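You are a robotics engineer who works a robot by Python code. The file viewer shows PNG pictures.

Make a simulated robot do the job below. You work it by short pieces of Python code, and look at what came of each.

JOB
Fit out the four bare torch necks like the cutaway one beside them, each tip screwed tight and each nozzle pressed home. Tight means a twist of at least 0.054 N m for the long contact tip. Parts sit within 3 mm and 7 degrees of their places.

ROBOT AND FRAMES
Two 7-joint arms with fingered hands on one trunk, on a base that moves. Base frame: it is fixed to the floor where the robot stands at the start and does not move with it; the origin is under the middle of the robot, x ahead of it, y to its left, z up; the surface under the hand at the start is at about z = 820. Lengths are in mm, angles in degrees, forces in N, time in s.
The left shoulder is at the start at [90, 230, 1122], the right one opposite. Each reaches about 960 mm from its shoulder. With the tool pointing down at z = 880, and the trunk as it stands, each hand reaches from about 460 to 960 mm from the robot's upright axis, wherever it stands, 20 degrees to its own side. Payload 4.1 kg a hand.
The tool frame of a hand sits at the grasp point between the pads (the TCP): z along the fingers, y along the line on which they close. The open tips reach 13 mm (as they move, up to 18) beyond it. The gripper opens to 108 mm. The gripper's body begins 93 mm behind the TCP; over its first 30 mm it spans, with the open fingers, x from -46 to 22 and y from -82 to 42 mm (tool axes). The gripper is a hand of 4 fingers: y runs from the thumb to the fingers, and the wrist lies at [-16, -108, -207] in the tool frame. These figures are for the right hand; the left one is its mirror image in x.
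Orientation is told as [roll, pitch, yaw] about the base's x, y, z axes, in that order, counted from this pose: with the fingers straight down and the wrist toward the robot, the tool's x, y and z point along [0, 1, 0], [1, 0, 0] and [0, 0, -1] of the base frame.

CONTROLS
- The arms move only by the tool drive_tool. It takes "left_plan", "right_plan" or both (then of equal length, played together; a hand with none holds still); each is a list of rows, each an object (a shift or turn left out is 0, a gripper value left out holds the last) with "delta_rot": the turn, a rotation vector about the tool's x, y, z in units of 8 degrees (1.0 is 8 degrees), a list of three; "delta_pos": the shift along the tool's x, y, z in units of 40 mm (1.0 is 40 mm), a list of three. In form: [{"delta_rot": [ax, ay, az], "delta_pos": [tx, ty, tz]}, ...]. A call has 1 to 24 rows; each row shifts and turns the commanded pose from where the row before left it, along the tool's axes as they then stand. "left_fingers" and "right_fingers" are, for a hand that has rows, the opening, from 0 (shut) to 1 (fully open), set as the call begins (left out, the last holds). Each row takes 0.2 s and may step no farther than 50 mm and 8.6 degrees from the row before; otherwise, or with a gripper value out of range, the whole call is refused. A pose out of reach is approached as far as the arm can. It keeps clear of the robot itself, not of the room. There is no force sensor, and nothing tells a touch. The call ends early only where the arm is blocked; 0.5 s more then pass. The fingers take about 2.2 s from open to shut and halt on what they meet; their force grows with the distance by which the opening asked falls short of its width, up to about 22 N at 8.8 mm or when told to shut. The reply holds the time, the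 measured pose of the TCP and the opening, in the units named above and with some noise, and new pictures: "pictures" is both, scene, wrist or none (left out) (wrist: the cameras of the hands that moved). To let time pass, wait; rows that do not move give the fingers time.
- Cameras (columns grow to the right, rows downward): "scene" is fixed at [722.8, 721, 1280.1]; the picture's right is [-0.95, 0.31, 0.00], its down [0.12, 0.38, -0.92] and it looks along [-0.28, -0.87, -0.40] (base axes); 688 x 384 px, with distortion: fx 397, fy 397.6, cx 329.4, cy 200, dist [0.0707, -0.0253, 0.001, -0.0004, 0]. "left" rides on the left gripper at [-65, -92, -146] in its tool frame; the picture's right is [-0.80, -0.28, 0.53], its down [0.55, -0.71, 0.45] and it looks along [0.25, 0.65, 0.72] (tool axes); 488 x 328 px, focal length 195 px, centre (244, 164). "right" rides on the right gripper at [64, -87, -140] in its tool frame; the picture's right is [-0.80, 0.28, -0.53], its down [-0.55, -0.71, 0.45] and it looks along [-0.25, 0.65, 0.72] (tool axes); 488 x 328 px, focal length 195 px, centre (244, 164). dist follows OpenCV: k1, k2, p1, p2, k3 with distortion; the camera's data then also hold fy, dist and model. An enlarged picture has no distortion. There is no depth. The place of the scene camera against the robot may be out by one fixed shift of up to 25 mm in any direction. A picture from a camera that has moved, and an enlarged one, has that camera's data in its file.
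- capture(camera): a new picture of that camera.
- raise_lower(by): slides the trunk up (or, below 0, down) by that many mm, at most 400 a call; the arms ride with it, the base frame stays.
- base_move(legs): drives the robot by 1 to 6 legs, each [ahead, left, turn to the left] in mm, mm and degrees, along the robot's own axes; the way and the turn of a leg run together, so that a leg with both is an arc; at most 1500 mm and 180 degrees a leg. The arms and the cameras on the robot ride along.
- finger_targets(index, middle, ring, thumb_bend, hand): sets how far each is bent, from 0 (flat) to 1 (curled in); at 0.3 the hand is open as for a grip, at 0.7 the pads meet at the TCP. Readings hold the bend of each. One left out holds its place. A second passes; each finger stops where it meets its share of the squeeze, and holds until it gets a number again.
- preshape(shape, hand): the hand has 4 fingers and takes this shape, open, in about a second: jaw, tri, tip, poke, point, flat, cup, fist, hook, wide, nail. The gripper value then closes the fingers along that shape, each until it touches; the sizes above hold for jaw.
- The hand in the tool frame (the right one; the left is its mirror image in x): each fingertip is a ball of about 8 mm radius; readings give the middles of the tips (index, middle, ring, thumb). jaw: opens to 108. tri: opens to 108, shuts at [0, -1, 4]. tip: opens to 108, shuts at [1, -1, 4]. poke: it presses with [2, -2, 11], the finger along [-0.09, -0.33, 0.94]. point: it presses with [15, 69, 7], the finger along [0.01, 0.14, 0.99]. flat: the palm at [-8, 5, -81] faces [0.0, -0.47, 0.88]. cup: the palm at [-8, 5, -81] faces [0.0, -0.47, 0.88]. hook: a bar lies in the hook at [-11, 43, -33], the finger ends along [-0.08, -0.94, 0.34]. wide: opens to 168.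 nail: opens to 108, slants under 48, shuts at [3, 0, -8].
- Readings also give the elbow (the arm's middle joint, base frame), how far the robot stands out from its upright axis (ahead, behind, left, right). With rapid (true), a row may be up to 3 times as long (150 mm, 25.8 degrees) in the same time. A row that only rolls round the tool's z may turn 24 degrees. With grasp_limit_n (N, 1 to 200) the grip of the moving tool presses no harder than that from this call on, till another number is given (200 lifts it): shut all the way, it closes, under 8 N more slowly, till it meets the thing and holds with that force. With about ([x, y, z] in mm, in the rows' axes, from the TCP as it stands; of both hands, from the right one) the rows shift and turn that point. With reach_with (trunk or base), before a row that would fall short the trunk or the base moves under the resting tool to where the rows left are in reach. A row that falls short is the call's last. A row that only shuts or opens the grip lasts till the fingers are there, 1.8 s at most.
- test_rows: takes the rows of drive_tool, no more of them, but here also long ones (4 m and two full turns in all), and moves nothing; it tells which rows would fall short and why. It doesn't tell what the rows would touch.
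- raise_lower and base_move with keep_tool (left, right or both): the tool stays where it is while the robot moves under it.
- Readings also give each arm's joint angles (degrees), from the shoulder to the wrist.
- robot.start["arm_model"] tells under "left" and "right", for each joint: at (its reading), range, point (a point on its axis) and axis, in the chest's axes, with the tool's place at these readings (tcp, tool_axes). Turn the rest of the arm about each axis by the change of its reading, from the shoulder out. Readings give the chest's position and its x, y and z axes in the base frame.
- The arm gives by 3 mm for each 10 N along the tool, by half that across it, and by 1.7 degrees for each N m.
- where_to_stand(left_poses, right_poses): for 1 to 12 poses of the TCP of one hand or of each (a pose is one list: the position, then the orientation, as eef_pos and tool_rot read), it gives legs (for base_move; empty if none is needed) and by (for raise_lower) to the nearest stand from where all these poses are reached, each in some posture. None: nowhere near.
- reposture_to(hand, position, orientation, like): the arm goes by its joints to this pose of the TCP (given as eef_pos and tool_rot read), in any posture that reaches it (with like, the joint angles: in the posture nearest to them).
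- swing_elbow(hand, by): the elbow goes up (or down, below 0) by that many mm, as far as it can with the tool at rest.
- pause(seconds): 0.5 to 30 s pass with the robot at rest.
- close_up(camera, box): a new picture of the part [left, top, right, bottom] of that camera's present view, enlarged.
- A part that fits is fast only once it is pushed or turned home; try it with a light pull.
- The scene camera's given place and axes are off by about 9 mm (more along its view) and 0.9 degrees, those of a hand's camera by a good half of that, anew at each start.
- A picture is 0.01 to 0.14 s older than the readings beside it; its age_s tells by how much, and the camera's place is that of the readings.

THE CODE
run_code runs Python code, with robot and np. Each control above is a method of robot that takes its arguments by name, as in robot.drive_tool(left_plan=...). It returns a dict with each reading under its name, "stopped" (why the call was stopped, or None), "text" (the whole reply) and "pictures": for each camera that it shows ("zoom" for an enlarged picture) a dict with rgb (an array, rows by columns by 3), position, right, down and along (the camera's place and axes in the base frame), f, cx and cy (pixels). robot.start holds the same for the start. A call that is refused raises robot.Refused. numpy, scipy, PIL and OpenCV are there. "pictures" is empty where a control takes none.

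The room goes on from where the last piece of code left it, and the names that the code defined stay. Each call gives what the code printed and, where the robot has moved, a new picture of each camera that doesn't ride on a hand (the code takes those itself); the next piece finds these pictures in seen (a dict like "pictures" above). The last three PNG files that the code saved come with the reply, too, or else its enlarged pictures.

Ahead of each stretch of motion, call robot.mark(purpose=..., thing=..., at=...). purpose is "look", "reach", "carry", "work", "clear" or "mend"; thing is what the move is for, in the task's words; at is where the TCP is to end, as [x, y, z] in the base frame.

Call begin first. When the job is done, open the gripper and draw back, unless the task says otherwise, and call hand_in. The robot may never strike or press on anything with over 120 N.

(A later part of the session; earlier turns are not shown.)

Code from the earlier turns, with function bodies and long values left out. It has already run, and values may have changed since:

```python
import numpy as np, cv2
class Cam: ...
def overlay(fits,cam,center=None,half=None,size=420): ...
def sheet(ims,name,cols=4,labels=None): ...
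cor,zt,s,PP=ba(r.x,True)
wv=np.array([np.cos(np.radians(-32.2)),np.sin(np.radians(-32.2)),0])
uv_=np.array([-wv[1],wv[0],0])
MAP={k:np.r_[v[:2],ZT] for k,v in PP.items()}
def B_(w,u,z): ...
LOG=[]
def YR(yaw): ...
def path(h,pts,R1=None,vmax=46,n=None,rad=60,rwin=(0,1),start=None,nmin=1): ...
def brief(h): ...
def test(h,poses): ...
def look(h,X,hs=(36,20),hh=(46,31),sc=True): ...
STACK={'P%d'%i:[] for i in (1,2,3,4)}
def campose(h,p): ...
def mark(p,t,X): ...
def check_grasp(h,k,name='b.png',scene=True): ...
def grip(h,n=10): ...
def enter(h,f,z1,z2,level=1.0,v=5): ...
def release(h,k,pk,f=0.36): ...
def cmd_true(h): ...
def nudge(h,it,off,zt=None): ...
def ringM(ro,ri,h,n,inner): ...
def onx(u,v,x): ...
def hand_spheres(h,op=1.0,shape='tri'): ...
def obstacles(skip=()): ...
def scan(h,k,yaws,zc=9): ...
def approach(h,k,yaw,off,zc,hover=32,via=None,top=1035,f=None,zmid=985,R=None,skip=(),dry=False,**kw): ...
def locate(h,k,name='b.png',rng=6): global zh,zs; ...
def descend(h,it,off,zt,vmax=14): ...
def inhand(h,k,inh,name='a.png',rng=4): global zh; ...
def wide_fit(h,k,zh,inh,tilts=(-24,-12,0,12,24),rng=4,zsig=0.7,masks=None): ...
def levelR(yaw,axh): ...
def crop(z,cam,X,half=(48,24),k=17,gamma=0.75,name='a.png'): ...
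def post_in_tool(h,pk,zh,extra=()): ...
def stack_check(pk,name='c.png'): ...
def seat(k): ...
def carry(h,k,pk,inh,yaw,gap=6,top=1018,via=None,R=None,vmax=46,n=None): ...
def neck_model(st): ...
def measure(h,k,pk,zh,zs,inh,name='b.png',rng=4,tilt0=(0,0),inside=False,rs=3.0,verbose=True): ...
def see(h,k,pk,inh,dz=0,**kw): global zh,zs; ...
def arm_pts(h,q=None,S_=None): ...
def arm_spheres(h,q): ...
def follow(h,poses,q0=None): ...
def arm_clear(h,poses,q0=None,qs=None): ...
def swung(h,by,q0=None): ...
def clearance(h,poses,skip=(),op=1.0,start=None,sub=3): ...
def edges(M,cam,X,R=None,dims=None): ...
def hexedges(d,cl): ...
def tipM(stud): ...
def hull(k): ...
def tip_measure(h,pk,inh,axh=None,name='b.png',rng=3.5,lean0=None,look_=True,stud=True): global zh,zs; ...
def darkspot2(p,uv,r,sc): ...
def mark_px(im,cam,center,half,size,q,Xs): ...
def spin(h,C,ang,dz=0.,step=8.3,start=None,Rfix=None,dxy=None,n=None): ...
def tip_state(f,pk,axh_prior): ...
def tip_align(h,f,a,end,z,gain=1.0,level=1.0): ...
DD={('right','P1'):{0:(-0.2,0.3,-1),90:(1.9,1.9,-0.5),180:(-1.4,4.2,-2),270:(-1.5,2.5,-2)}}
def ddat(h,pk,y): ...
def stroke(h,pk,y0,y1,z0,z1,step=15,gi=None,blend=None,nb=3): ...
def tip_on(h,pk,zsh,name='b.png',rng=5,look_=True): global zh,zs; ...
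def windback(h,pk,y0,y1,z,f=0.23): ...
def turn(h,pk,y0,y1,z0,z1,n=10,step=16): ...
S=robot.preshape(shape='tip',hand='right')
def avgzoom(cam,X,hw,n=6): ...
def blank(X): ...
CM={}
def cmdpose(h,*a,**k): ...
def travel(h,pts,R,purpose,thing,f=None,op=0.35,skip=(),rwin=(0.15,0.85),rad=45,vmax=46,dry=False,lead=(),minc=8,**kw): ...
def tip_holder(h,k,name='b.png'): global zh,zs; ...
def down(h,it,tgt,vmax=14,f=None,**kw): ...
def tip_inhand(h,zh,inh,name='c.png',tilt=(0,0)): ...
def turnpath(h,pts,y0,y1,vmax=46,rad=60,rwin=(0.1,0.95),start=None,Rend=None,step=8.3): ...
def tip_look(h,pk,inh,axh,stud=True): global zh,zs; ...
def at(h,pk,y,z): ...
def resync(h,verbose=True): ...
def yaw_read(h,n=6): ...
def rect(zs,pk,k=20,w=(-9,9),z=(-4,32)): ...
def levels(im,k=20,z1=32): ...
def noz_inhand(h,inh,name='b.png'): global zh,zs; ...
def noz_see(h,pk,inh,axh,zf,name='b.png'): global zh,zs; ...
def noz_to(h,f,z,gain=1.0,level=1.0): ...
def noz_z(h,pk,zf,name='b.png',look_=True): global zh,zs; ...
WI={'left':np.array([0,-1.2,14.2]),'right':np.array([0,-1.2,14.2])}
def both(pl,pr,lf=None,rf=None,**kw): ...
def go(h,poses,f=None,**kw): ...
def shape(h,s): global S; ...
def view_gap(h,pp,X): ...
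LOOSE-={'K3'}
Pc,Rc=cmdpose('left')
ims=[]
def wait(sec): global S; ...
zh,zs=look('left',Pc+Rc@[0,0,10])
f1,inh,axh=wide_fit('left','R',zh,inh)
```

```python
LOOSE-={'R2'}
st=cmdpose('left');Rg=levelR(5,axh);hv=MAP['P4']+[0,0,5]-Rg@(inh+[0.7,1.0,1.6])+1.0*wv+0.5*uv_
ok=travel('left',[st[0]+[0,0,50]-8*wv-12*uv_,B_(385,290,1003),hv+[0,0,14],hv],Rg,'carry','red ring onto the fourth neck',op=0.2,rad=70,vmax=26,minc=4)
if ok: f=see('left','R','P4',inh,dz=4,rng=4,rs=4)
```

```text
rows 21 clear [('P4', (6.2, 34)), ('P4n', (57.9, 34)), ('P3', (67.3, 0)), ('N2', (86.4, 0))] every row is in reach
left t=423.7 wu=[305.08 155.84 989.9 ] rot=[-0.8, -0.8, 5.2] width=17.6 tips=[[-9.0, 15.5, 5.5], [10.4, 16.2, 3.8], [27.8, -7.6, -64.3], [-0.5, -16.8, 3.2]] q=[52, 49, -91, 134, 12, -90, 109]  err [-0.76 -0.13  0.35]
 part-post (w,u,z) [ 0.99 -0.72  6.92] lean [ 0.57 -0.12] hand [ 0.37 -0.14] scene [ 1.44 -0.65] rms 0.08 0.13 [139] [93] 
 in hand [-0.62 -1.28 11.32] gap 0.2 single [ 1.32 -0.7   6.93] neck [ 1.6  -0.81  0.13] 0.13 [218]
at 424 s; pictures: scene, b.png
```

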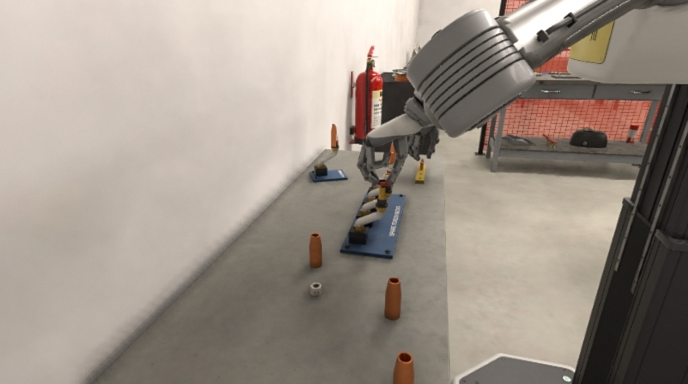

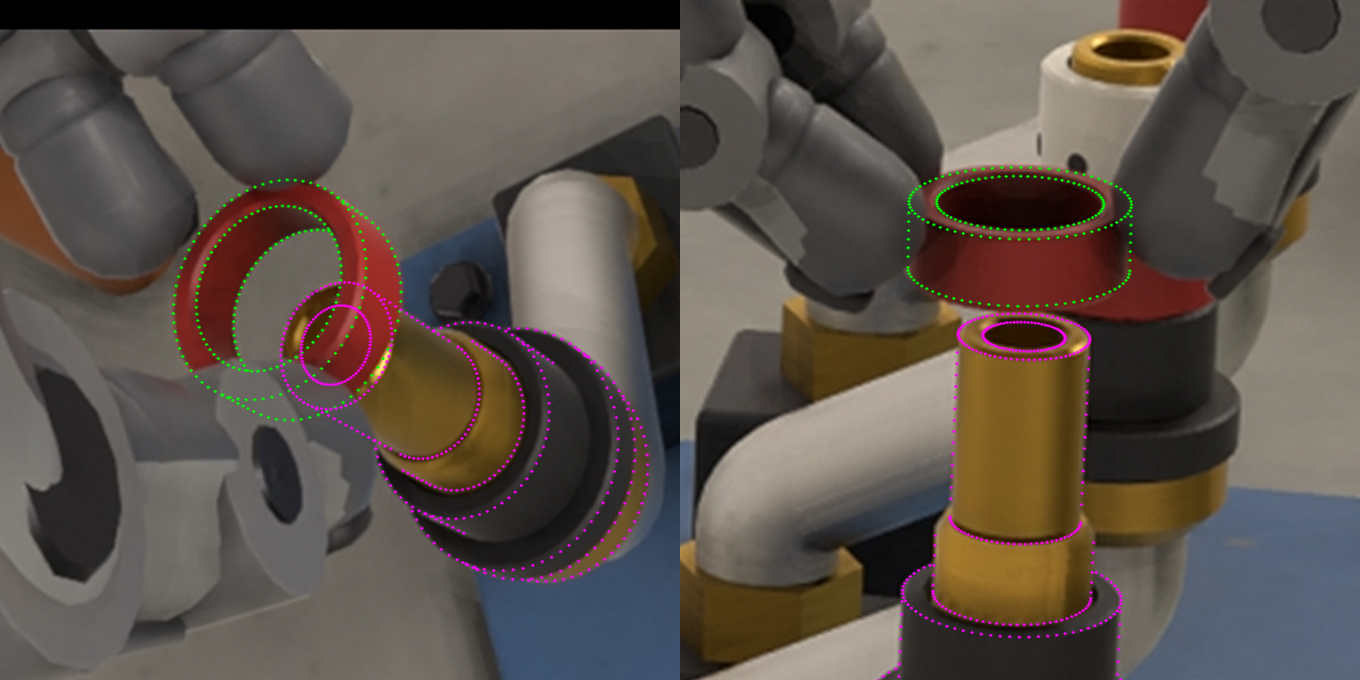

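```python
t,R=noz_to('left',f,-16,gain=0.75,level=0.3);st=cmdpose('left')
mark('carry','red ring onto the fourth neck',t)
go('left',path('left',[np.r_[t[:2],st[0][2]-3.5],t],R,vmax=6,rad=2,start=st))
f=see('left','R','P4',f['inh'],dz=-10,inside=True)
```

```text
left t=425.3 wu=[304.67 155.93 967.6 ] rot=[-0.9, -0.7, 5.1] width=17.6 tips=[[-9.0, 15.5, 5.5], [10.4, 16.2, 3.8], [27.8, -7.6, -64.3], [-0.5, -16.8, 3.2]] q=[50, 48, -93, 131, 9, -88, 110]  err [-0.4  -0.59  0.97]
 part-post (w,u,z) [ -1.09  -0.85 -15.98] lean [0.47 1.03] hand [0.21 1.  ] scene [1.11 4.63] rms 0.08 0.14 [71] [65] 
 in hand [-0.82 -1.32 11.37] gap 0.11 single [ -1.05  -0.86 -15.99] neck [ 1.23 -0.71 -0.11] 0.1 [279]
at 425 s; pictures: scene, b.png
```

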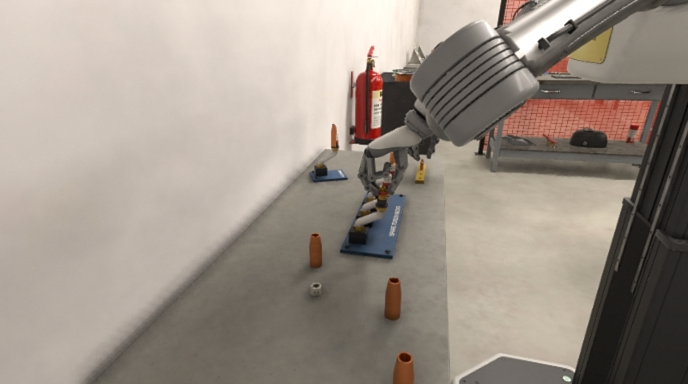

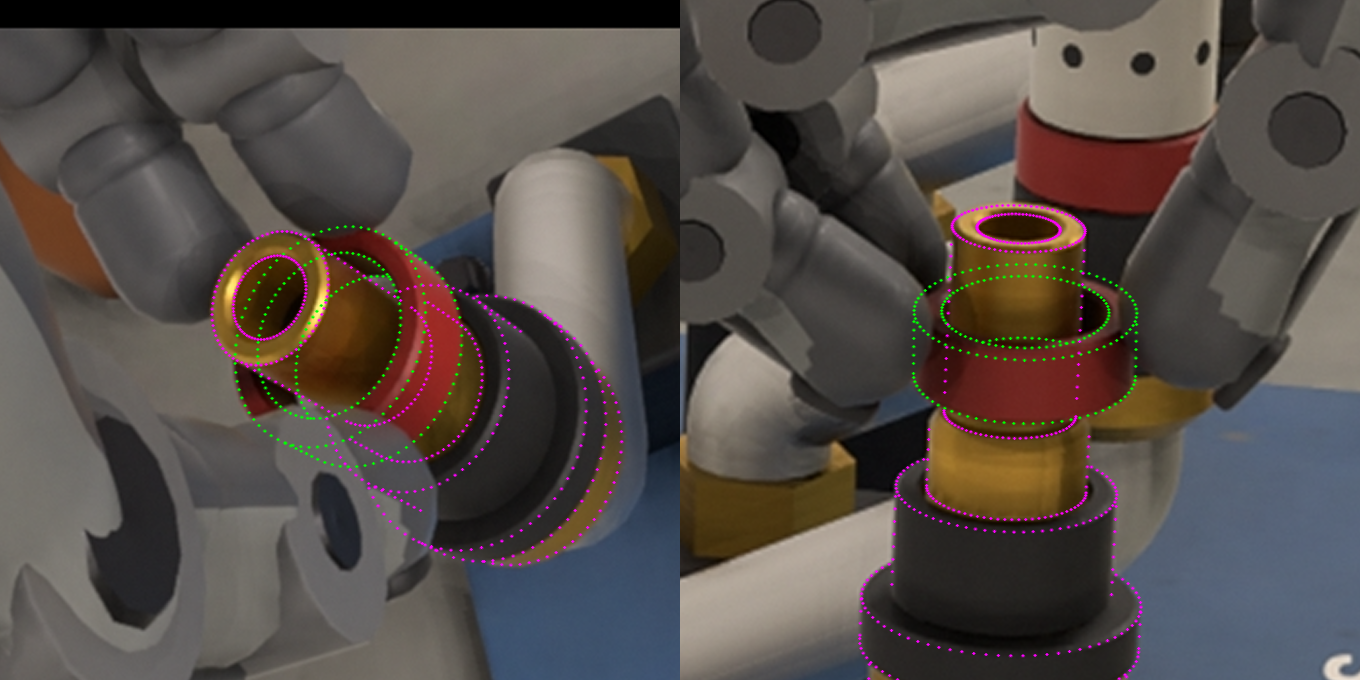

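```python
t,R=noz_to('left',f,-17.8,gain=0.85,level=0.5)
go('left',[(t,R)])
f=see('left','R','P4',f['inh'],dz=-10,inside=True)
if np.linalg.norm(f['off'][:2])<0.65:
    t,R=noz_to('left',f,-26.3,gain=0.6,level=0);st=cmdpose('left')
    go('left',path('left',[t],R,vmax=3,start=st))
    f=see('left','R','P4',f['inh'],dz=-16,inside=True,name='a.png')
```

```text
left t=425.8 wu=[306.38 156.78 967.4 ] rot=[-0.6, -1.2, 5.2] width=17.6 tips=[[-9.0, 15.5, 5.5], [10.4, 16.2, 3.8], [27.8, -7.6, -64.3], [-0.5, -16.8, 3.2]] q=[50, 48, -93, 130, 9, -88, 110]  err [ 0.44 -0.37  2.58]
 part-post (w,u,z) [  0.95  -0.12 -17.97] lean [0.28 0.6 ] hand [-0.19  0.55] scene [1.86 3.01] rms 0.07 0.14 [71] [75] 
 in hand [-0.74 -1.21 11.55] gap 0.0 single [  1.09  -0.13 -17.94] neck [0.57 0.22 0.4 ] 0.1 [272]
at 426 s; pictures: scene, b.png
```

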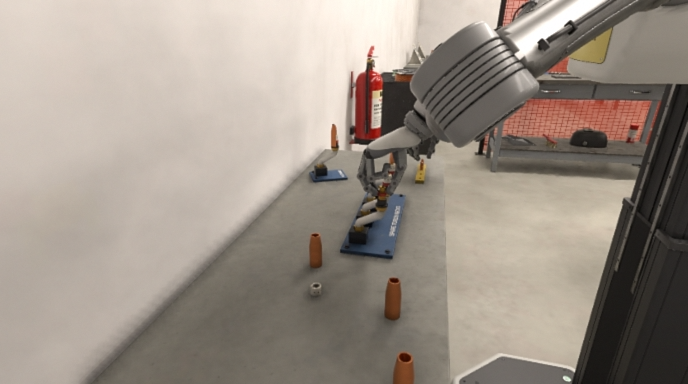

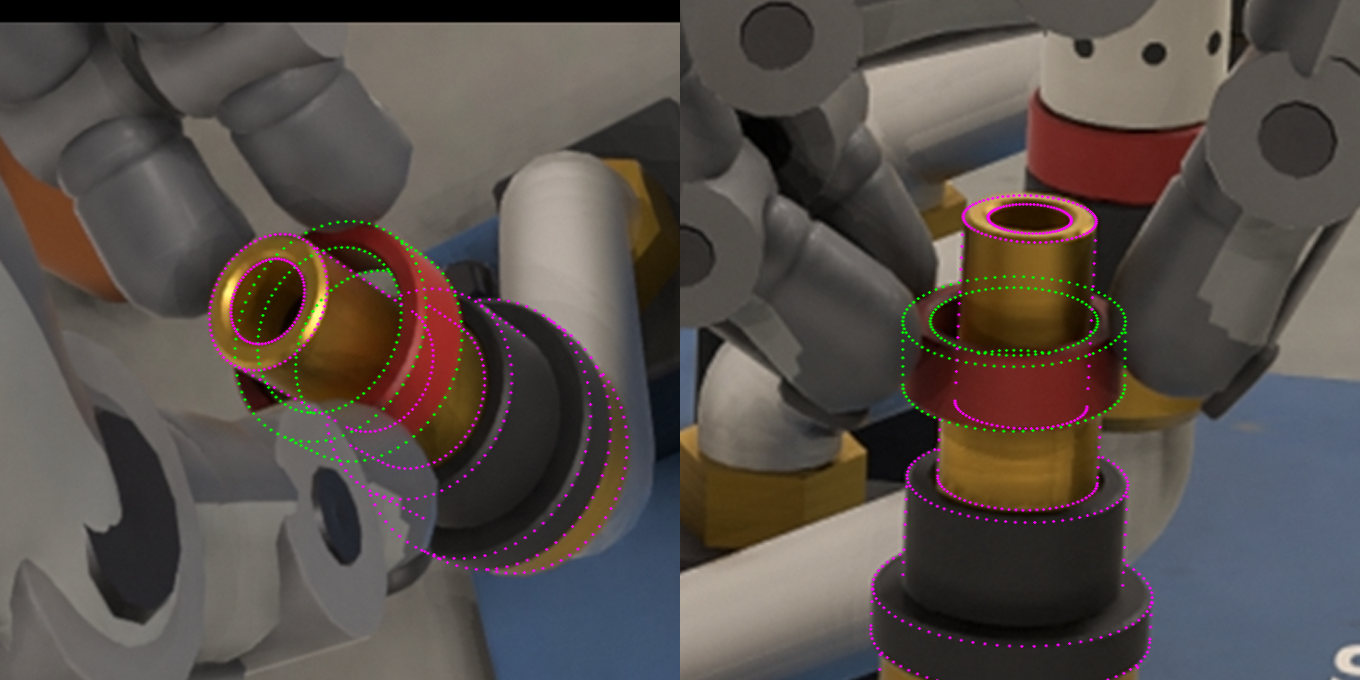

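```python
st=cmdpose('left');t=st[0]-0.45*wv+0.1*uv_+[0,0,-1.0]
go('left',[(t,st[1])])
f=see('left','R','P4',f['inh'],dz=-10,inside=True)
if np.linalg.norm(f['off'][:2])<0.65:
    t,R=noz_to('left',f,-26.3,gain=0.5,level=0);st=cmdpose('left')
    go('left',path('left',[t],R,vmax=3,start=st))
    f=see('left','R','P4',f['inh'],dz=-16,inside=True,name='a.png')
```

```text
left t=426.3 wu=[305.84 158.57 963.9 ] rot=[-0.7, -1.2, 5.2] width=17.6 tips=[[-9.0, 15.5, 5.5], [10.4, 16.2, 3.8], [27.8, -7.6, -64.3], [-0.5, -16.8, 3.2]] q=[50, 48, -93, 130, 8, -88, 110]  err [0.35 1.32 0.08]
 part-post (w,u,z) [  0.51   0.63 -19.77] lean [0.24 1.54] hand [0.06 1.52] scene [0.87 2.55] rms 0.08 0.14 [63] [80] 
 in hand [-0.87 -1.26 11.53] gap 0.03 single [  0.59   0.61 -19.72] neck [ 1.6  -0.12  0.73] 0.1 [280]
at 426 s; pictures: scene, b.png
```

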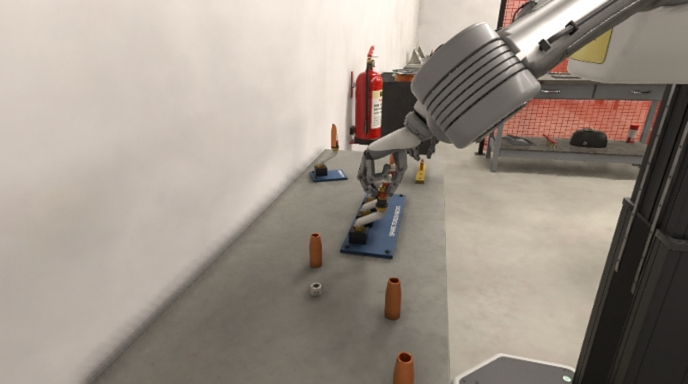

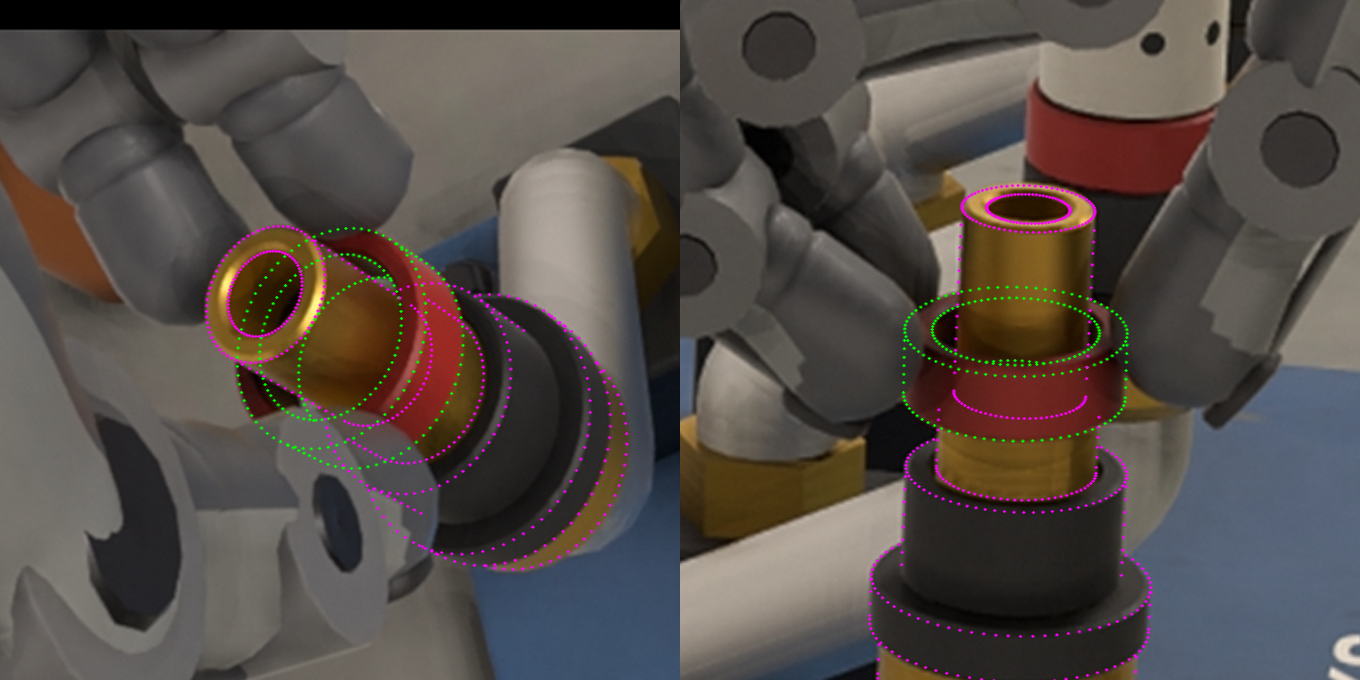

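```python
st=cmdpose('left');p1=st[0]-0.3*wv-0.4*uv_+[0,0,-0.2];t=p1+[0,0,-6.0]
go('left',[(p1,st[1]),(p1,st[1])]+path('left',[t],st[1],vmax=2,start=(p1,st[1])))
f=see('left','R','P4',f['inh'],dz=-16,inside=True)
```

```text
left t=428.2 wu=[304.04 156.37 959.4 ] rot=[-0.7, -1.1, 5.2] width=17.3 tips=[[-9.0, 15.5, 5.5], [9.6, 17.2, 4.2], [26.7, -6.6, -62.6], [-0.5, -16.8, 3.2]] q=[49, 48, -94, 130, 8, -88, 110]  err [-1.15 -0.48  1.78]
 part-post (w,u,z) [ -0.48  -0.23 -24.65] lean [-2.65 -1.41] hand [-3.31 -1.49] scene [-0.19  0.5 ] rms 0.09 0.12 [66] [57] 
 in hand [-0.43 -0.8  11.57] gap 0.06 single [ -0.29  -0.25 -24.59] neck [0.27 0.91 0.98] 0.09 [268]
at 428 s; pictures: scene, b.png
```

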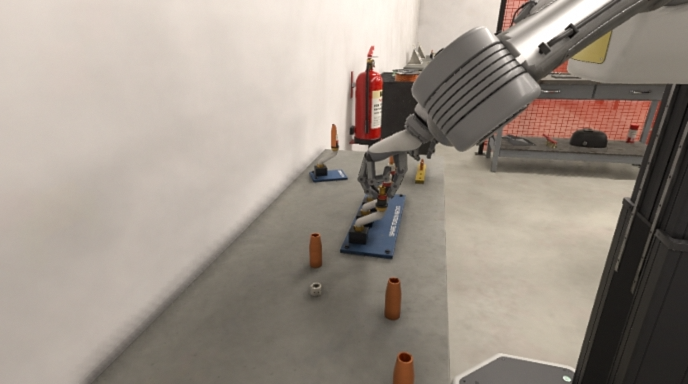

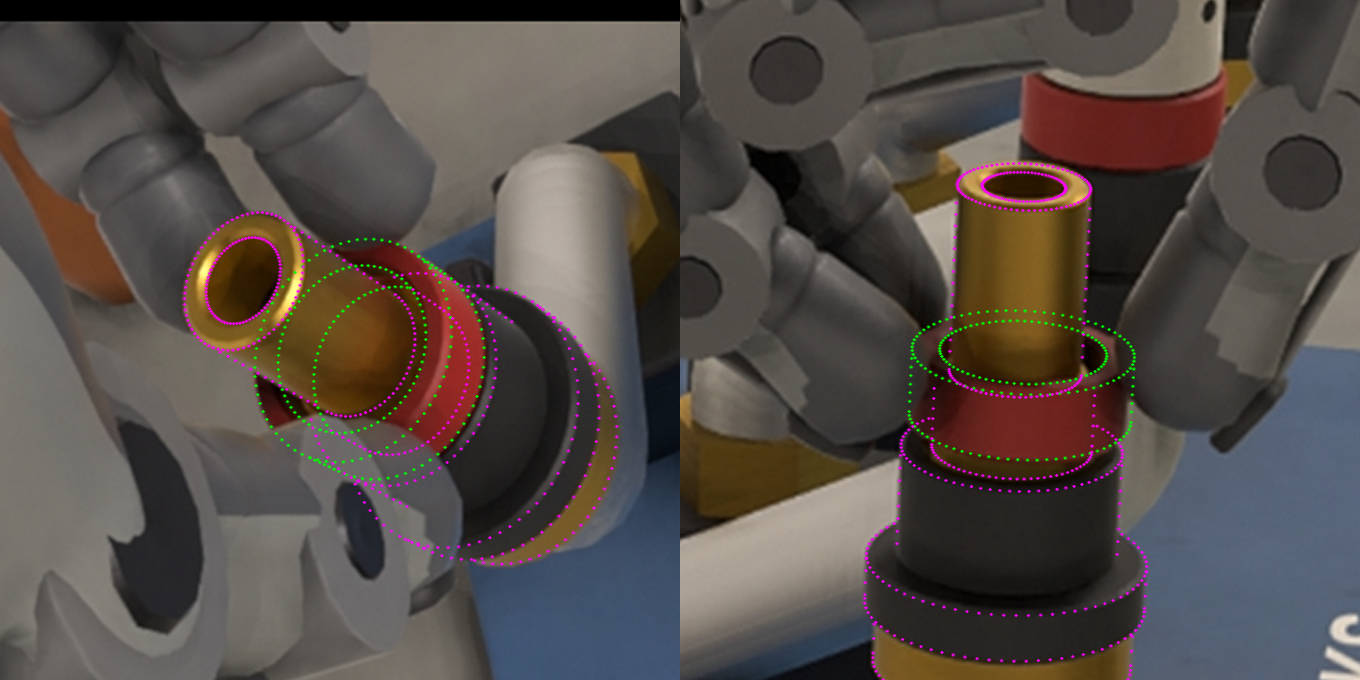

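```python
st=cmdpose('left');t=st[0]+0.4*wv+[0,0,-2.2]
go('left',[(t,st[1])])
mark('clear','red ring on the fourth neck',t)
go('left',[(t,st[1])],f=0.32,grasp_limit_n=6)
STACK['P4'].append('R') if 'R' not in STACK['P4'] else None
stack_check('P4')
st=cmdpose('left')
for y in (-40,-20,0,20,40):
    Rg=YR(y);gp=MAP['W4']-Rg@WI['left'];hv=gp+[0,0,34]
    pp=path('left',[st[0]+[0,0,55],np.r_[hv[:2],990],hv],Rg,rad=35,rwin=(0.1,0.85),start=st)+path('left',[gp],Rg,start=(hv,Rg))
    print(y,len(pp),test('left',pp)[:22],clearance('left',pp,op=0.34,start=st,skip=('W4','P4'))[:4])
```

```text
left t=428.7 wu=[304.41 157.66 957.9 ] rot=[-0.7, -1.1, 5.2] width=15.8 tips=[[-8.7, 15.6, 5.3], [10.2, 15.8, 4.8], [25.9, -8.4, -62.7], [0.0, -16.2, 3.0]] q=[49, 48, -94, 130, 8, -88, 110]  err [-1.19  0.82  2.48]
left t=430.3 wu=[304.99 158.62 957.7 ] rot=[-0.7, -1.1, 5.2] width=33.5 tips=[[-9.7, 24.1, 5.0], [9.7, 25.0, 4.5], [26.4, -7.7, -59.8], [2.4, -24.8, 3.8]] q=[49, 48, -94, 130, 8, -88, 110]  err [-0.61  1.77  2.28]
P4 K z -44.35 rms 0.13 [61]
P4 R z -27.11 rms 0.16 [107]
-40 12 every row is in reach
 [('P4n', (29.1, 34)), ('N2', (43.4, 7)), ('P3', (67.3, 0)), ('N3', (71.4, 57))]
-20 12 every row is in reach
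 [('P4n', (29.1, 34)), ('N2', (53.0, 7)), ('P3', (67.3, 0)), ('arm:N3', (67.5, 0))]
0 12 every row is in reach
 [('P4n', (29.1, 34)), ('arm:N3', (65.1, 0)), ('N2', (65.6, 9)), ('P3', (67.3, 0))]
20 12 every row is in reach
 [('P4n', (29.1, 34)), ('P3', (67.3, 0)), ('arm:N3', (73.7, 0)), ('N2', (74.7, 0))]
40 12 every row is in reach
 [('P4n', (29.1, 34)), ('N2', (64.3, 41)), ('P3', (67.3, 0)), ('P3n', (76.2, 0))]
at 430 s; pictures: scene, c.png
```

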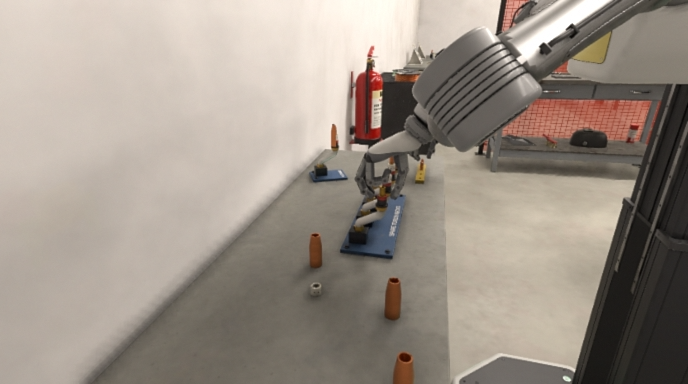

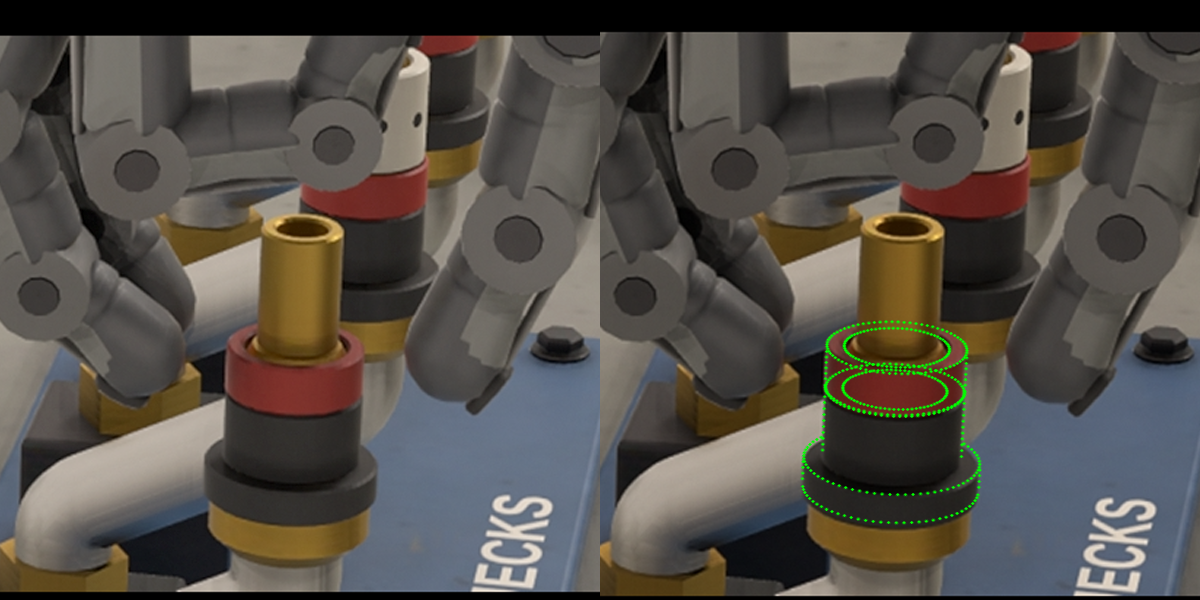

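```python
Rg=YR(10);gp=MAP['W4']-Rg@WI['left'];hv=gp+[0,0,34]
ok=travel('left',[st[0]+[0,0,55],np.r_[hv[:2],990],hv],Rg,'reach','last white diffuser',op=0.34,skip=('P4',),rad=35,rwin=(0.1,0.85))
if ok:
    it=locate('left','W4');print(it)
```

```text
rows 11 clear [('W4', (19.6, 34)), ('P4n', (29.1, 34)), ('P3', (67.3, 0)), ('N2', (70.9, 0))] every row is in reach
left t=433.0 wu=[399.41 367.1  870.9 ] rot=[0.3, -0.2, 9.8] width=33.8 tips=[[-9.7, 24.1, 5.0], [9.7, 25.0, 4.5], [26.4, -7.7, -59.8], [2.4, -24.8, 3.8]] q=[42, 63, -89, 104, 7, -51, 104]  err [-0.49  0.77  1.34]
part in tool [-0.31 -3.05 47.61] on plane [ 0.52 -1.98 49.93] rms 0.06 [191] vs map [ 0.97 -1.98  2.31]
[ 0.02 -2.62 48.54]
at 433 s; pictures: scene, b.png
```

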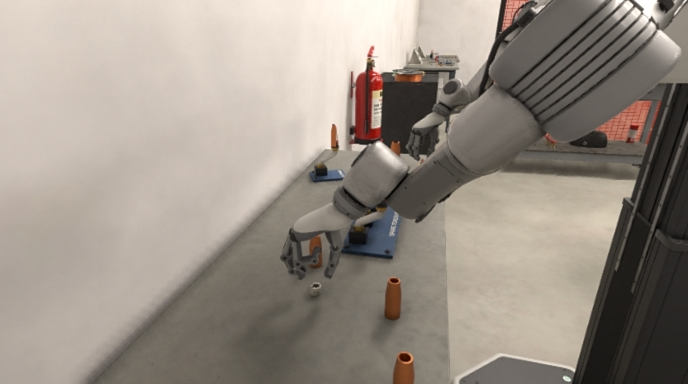

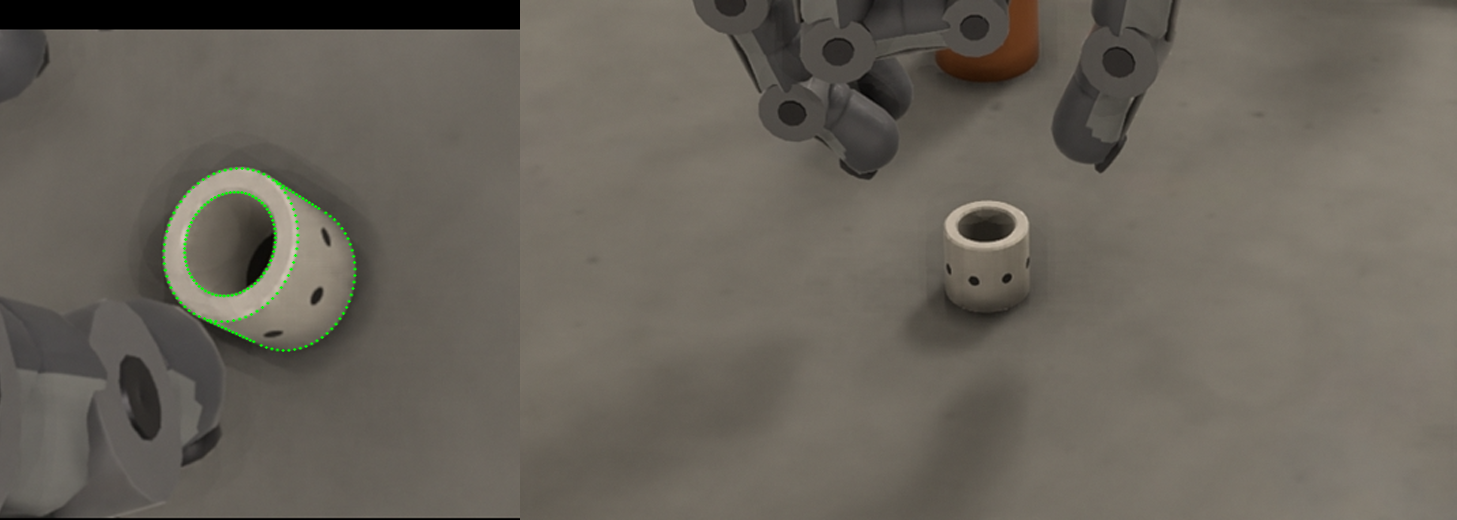

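```python
down('left',it,np.array([-0.6,-1.5,13.4]),vmax=12)
it=locate('left','W4',name='a.png');print(it)
if abs(it[0]+0.8)<2.0 and abs(it[1]+1.8)<2.5 and 11.5<it[2]<15:
    st=cmdpose('left')
    mark('carry','last white diffuser',st[0]+[0,0,22])
    go('left',[st],f=0,grasp_limit_n=6)
    go('left',path('left',[st[0]+[0,0,22]],st[1],vmax=8,start=st))
    Pc,Rc=cmdpose('left');zh,zs=look('left',Pc+Rc@[0,0,6])
    f1,inh,axh=wide_fit('left','W',zh,np.array([-1.4,-1.8,12.6]))
    sheet([overlay([f1],Cam(zh,cor['left']),half=30,size=640),overlay([f1],Cam(zs,cor['scene']),half=30,size=640)],'b.png')
    LOOSE-={'W4'}
```

```text
left t=434.2 wu=[399.05 367.11 835.3 ] rot=[0.3, -0.2, 9.6] width=33.8 tips=[[-9.7, 24.1, 5.0], [9.7, 25.0, 4.5], [26.4, -7.7, -59.8], [2.4, -24.8, 3.8]] q=[38, 60, -88, 98, 4, -48, 104]  err [0.37 0.36 0.88]
part in tool [-2.09 -1.76 12.66] on plane [-0.98 -0.25 15.28] rms 0.05 [205] vs map [ 0.24 -3.09  2.61]
[-1.65 -1.16 13.71]
left t=435.7 wu=[398.97 367.06 835.5 ] rot=[0.2, -0.4, 9.8] width=11.8 tips=[[-9.7, 14.5, 5.2], [9.9, 10.6, 4.3], [26.9, -7.6, -61.3], [0.2, -14.8, 2.5]] q=[38, 60, -88, 98, 4, -48, 104]  err [0.28 0.31 1.08]
left t=437.1 wu=[397.65 367.65 857.9 ] rot=[0.2, -0.3, 9.6] width=11.5 tips=[[-10.4, 16.0, 4.7], [9.7, 9.8, 4.0], [27.5, -5.7, -66.5], [0.2, -14.8, 2.5]] q=[41, 62, -89, 102, 6, -50, 104]  err [-1.04  0.9   1.48]
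in hand [-3.17 -1.54 12.93] lean in tool x,y [-3.06  2.7 ] tilt [3.88 0.99] rms 0.06 [160] [207]
at 437 s; pictures: scene, a.png, b.png
```

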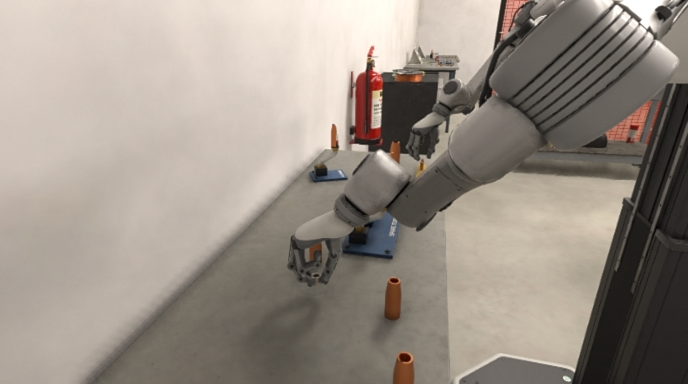

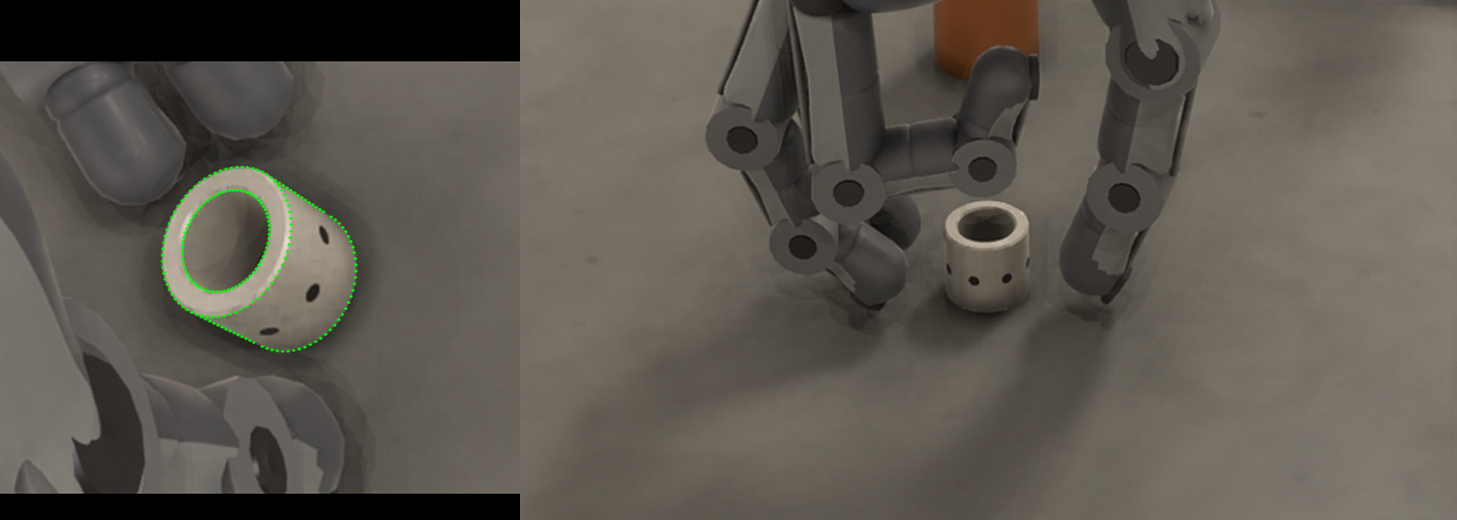

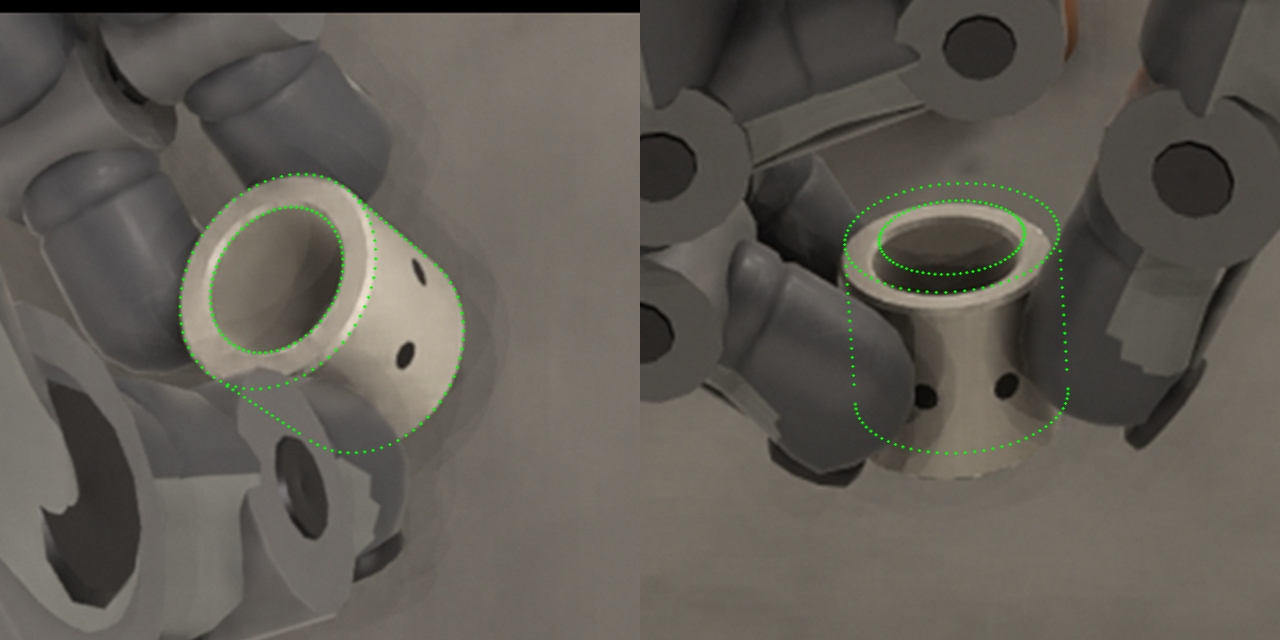

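```python
st=cmdpose('left');Rg=levelR(0,axh*np.array([0.8,0.8,1]));hv=MAP['P4']+[0,0,5.5]-Rg@(inh+[0.9,1.3,2.3])+0.5*wv+1.0*uv_
ok=travel('left',[st[0]+[0,0,110],B_(345,230,1012),hv+[0,0,16],hv],Rg,'carry','white diffuser onto the fourth neck',op=0.2,rad=60,vmax=40,minc=4,f=0,grasp_limit_n=3.5)
if ok: f=see('left','W','P4',inh,dz=6,rng=4,rs=4)
```

```text
rows 12 clear [('P4', (9.0, 34)), ('P4n', (60.4, 34)), ('P3', (69.2, 0)), ('N2', (71.0, 0))] every row is in reach
left t=439.8 wu=[304.88 161.03 991.8 ] rot=[-2.4, -2.3, 0.2] width=11.3 tips=[[-9.6, 15.5, 5.0], [9.7, 9.8, 4.0], [27.5, -5.7, -66.5], [0.2, -14.8, 2.5]] q=[50, 52, -92, 134, 8, -84, 106]  err [-0.03  1.84 -0.63]
 part-post (w,u,z) [-0.36  0.21  5.27] lean [1.48 0.78] hand [1.   0.72] scene [1.92 1.17] rms 0.06 0.16 [155] [119] 
 in hand [-3.53 -1.96 12.95] gap 0.02 single [-0.28  0.14  5.47] neck [ 0.82 -0.47  2.  ] 0.1 [274]
at 440 s; pictures: scene, b.png
```

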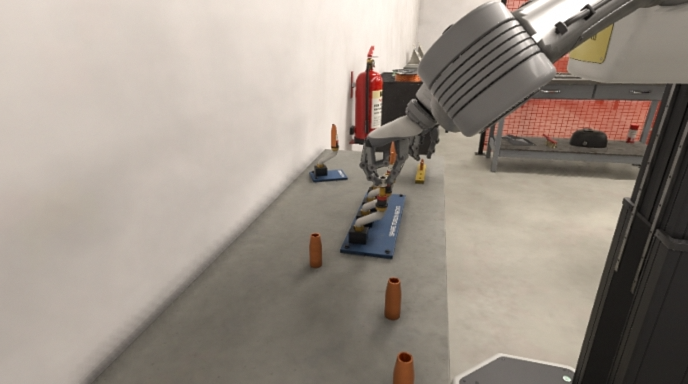

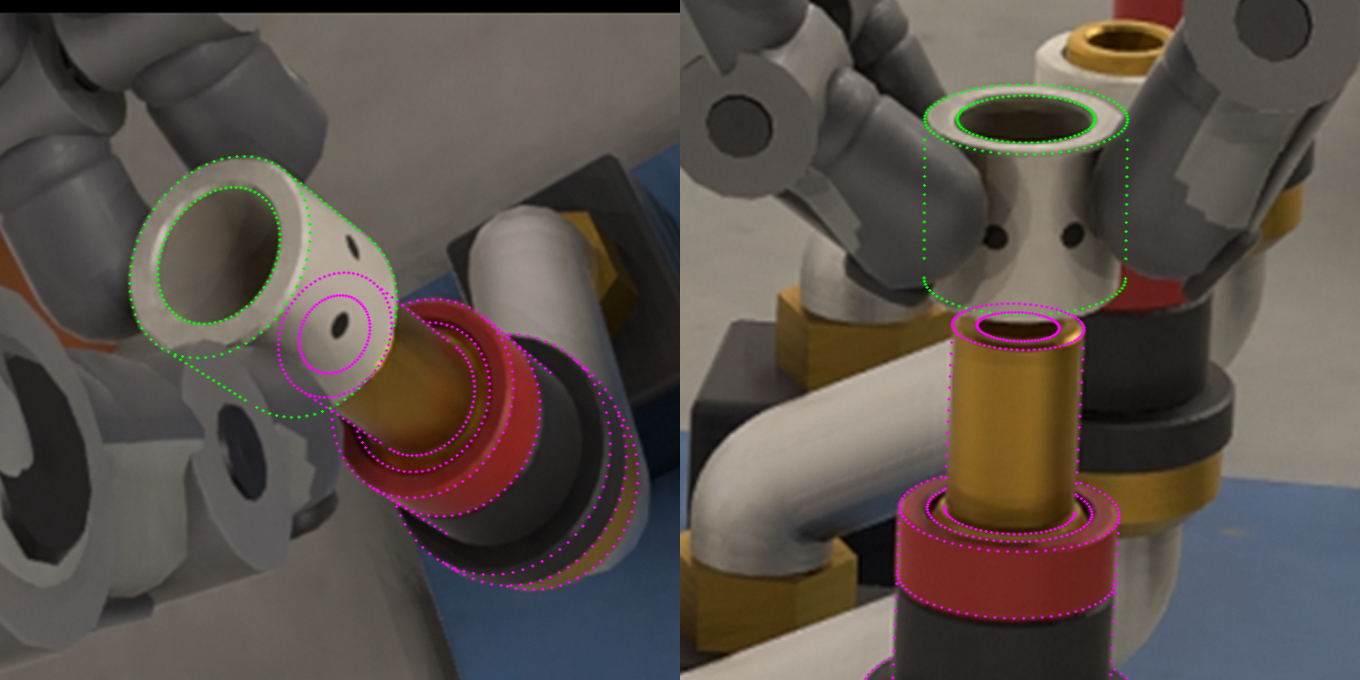

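```python
st=cmdpose('left');t=st[0]+[0,0,-9]+0.15*wv
mark('carry','white diffuser onto the fourth neck',t)
go('left',path('left',[t],st[1],vmax=2.5,start=st))
f=see('left','W','P4',f['inh'],dz=0,inside=True)
```

```text
left t=441.3 wu=[304.27 158.63 984.9 ] rot=[-2.4, -2.3, 0.2] width=11.4 tips=[[-9.6, 15.5, 5.0], [9.7, 9.8, 4.0], [27.2, -4.8, -66.2], [0.2, -14.8, 2.5]] q=[50, 51, -92, 133, 7, -84, 106]  err [-0.8  -0.55  1.47]
 part-post (w,u,z) [-0.3  -0.71 -2.71] lean [ 0.87 -0.61] hand [ 1.08 -0.58] scene [ 0.71 -1.01] rms 0.06 0.13 [159] [118] 
 in hand [-3.26 -2.14 12.88] gap 0.06 single [-0.28 -0.73 -2.69] neck [ 1.51 -0.01  0.19] 0.1 [240]
at 441 s; pictures: scene, b.png
```

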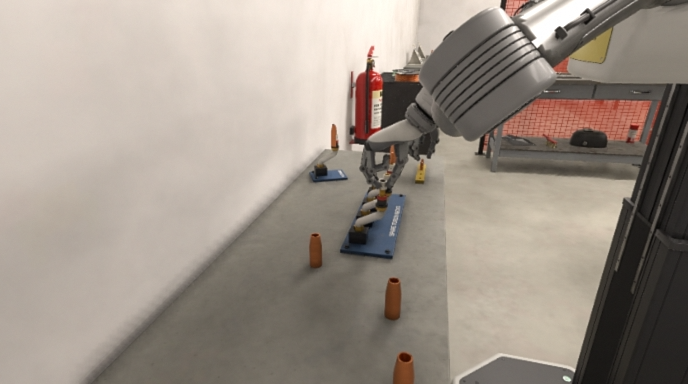

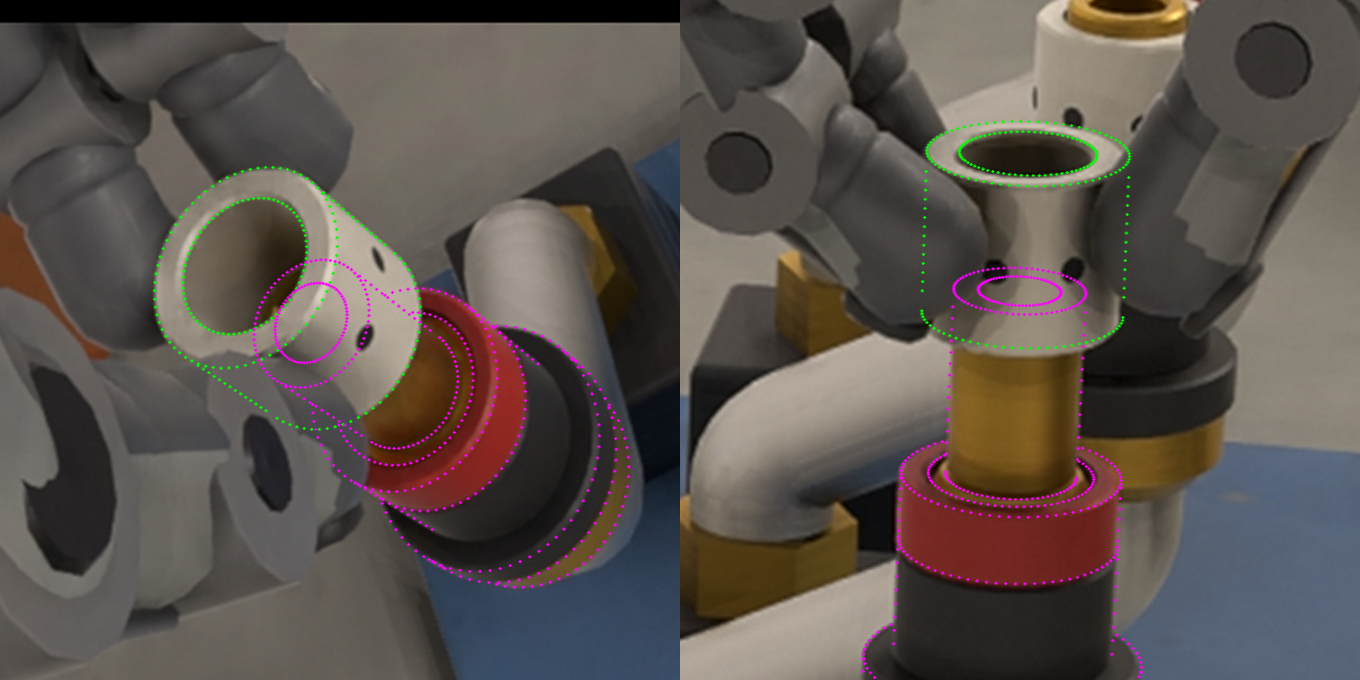

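```python
t,R=noz_to('left',f,-19.3,gain=0.8,level=0.5);st=cmdpose('left')
go('left',path('left',[t],R,vmax=5,start=st))
f=see('left','W','P4',f['inh'],dz=-8,inside=True)
DD[('right','P3')]=dict(DD[('right','P2')]);DD[('right','P4')]=dict(DD[('right','P2')])
GI=np.array([-0.2,2.0,15.0])
str_=cmdpose('right');QR={}
for pk in ('P3','P4'):
    hv=MAP[pk]+[0,0,20]-YR(180)@GI
    pp=turnpath('right',[str_[0]+[0,0,120],B_(255,-200,1062),hv+[0,0,55],hv],30,180,rwin=(0.03,0.97),start=str_)
    p2=stroke('right',pk,180,280,20,5,step=20)+stroke('right',pk,280,-45,5,4,step=15)+stroke('right',pk,-45,280,4,4,step=15)
    QR[pk]=follow('right',pp+p2)
    print(pk,len(pp),test('right',pp)[:30].replace('\n',' '),np.round(QR[pk][len(pp)-1]))
    for y in (250,280,300):
        print('   to',y,test('right',pp[1::2]+[pp[-1]]+[at('right',pk,v,5) for v in np.linspace(195,y,5)])[:110].replace('\n',' '))
    for y in (-20,-45):
        print('   to',y,test('right',pp[3::4]+[pp[-1]]+[at('right',pk,v,5) for v in np.linspace(210,270,3)]+[at('right',pk,v,5) for v in np.linspace(240,y,12)])[:110].replace('\n',' '))
st=cmdpose('left')
for (w_,u_,z_,y) in ((520,400,1010,0),(520,450,1010,0),(480,450,1030,20),(520,500,1030,0),(450,520,1060,30)):
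    pp=path('left',[st[0]+[0,0,60],B_(w_,u_,z_)],YR(y),start=st);ql=follow('left',pp)[-1];Cl,rl=arm_spheres('left',ql)[:2]
    hs=hand_spheres('left',0.4);out=[]
    for pk in QR:
        out.append(round(min(float(np.min(np.linalg.norm(Cl[:,None]-arm_spheres('right',q)[0][None],axis=-1)-rl[:,None]-arm_spheres('right',q)[1][None])) for q in QR[pk][::2])))
    print((w_,u_,z_,y),test('left',pp)[:21],'view',view_gap('left',pp,MAP['P3']+[0,0,20])[0],view_gap('left',pp,MAP['P4']+[0,0,20])[0],'arm gap',out)
```

```text
left t=443.0 wu=[304.68 160.79 967.7 ] rot=[-2.7, -2.8, 0.2] width=11.4 tips=[[-9.6, 15.5, 5.0], [9.7, 9.8, 4.0], [27.2, -4.8, -66.2], [0.2, -14.8, 2.5]] q=[48, 51, -93, 131, 4, -82, 106]  err [-0.53  0.96  0.87]
 part-post (w,u,z) [ -0.19   0.25 -18.3 ] lean [0.08 0.13] hand [0.06 0.12] scene [ 0.33 -1.75] rms 0.09 0.11 [135] [39] 
 in hand [-3.87 -2.34 12.41] gap 0.22 single [ -0.42   0.14 -18.08] neck [ 0.71 -2.03  2.75] 0.13 [270]
P3 20 every row is in reach right fi [ 69.  19. -77.  65. -74.  97.  58.]
   to 250 every row is in reach right fingertips at the last pose, as now bent (base frame): [[282.0, -126.0, 986.0], [2
   to 280 every row is in reach right fingertips at the last pose, as now bent (base frame): [[293.0, -130.0, 986.0], [2
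   to 300 right hand would fall short: row 16 (row 16: the arm would meet the other arm; short by 1.0 mm and 20.0 degree
   to -20 right hand would fall short: row 21 (row 21: the arm would meet the other arm; short by 1.0 mm and 20.0 degree
   to -45 right hand would fall short: row 20, 21 (row 20: the arm would meet the other arm; short by 0.0 mm and 20.0 de
P4 20 every row is in reach right fi [ 74.   5. -79.  49. -72.  96.  56.]
   to 250 every row is in reach right fingertips at the last pose, as now bent (base frame): [[329.0, -50.0, 986.0], [31
   to 280 every row is in reach right fingertips at the last pose, as now bent (base frame): [[340.0, -53.0, 986.0], [32
   to 300 right hand would fall short: row 16 (row 16: the arm would meet the other arm; short by 1.0 mm and 14.0 degree
   to -20 right hand would fall short: row 19, 20, 21 (row 19: the arm would meet the other arm; short by 1.0 mm and 15.
   to -45 right hand would fall short: row 18, 19, 20, 21 (row 18: the arm would meet the other arm; short by 0.0 mm and
(520, 400, 1010, 0) every row is in reach view 74.0 84.0 arm gap [143, 57]
(520, 450, 1010, 0) every row is in reach view 68.0 78.0 arm gap [186, 99]
(480, 450, 1030, 20) every row is in reach view 61.0 73.0 arm gap [151, 61]
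(520, 500, 1030, 0) every row is in reach view 80.0 89.0 arm gap [225, 137]
(450, 520, 1060, 30) every row is in reach view 66.0 80.0 arm gap [197, 108]
at 443 s; pictures: scene, b.png
```

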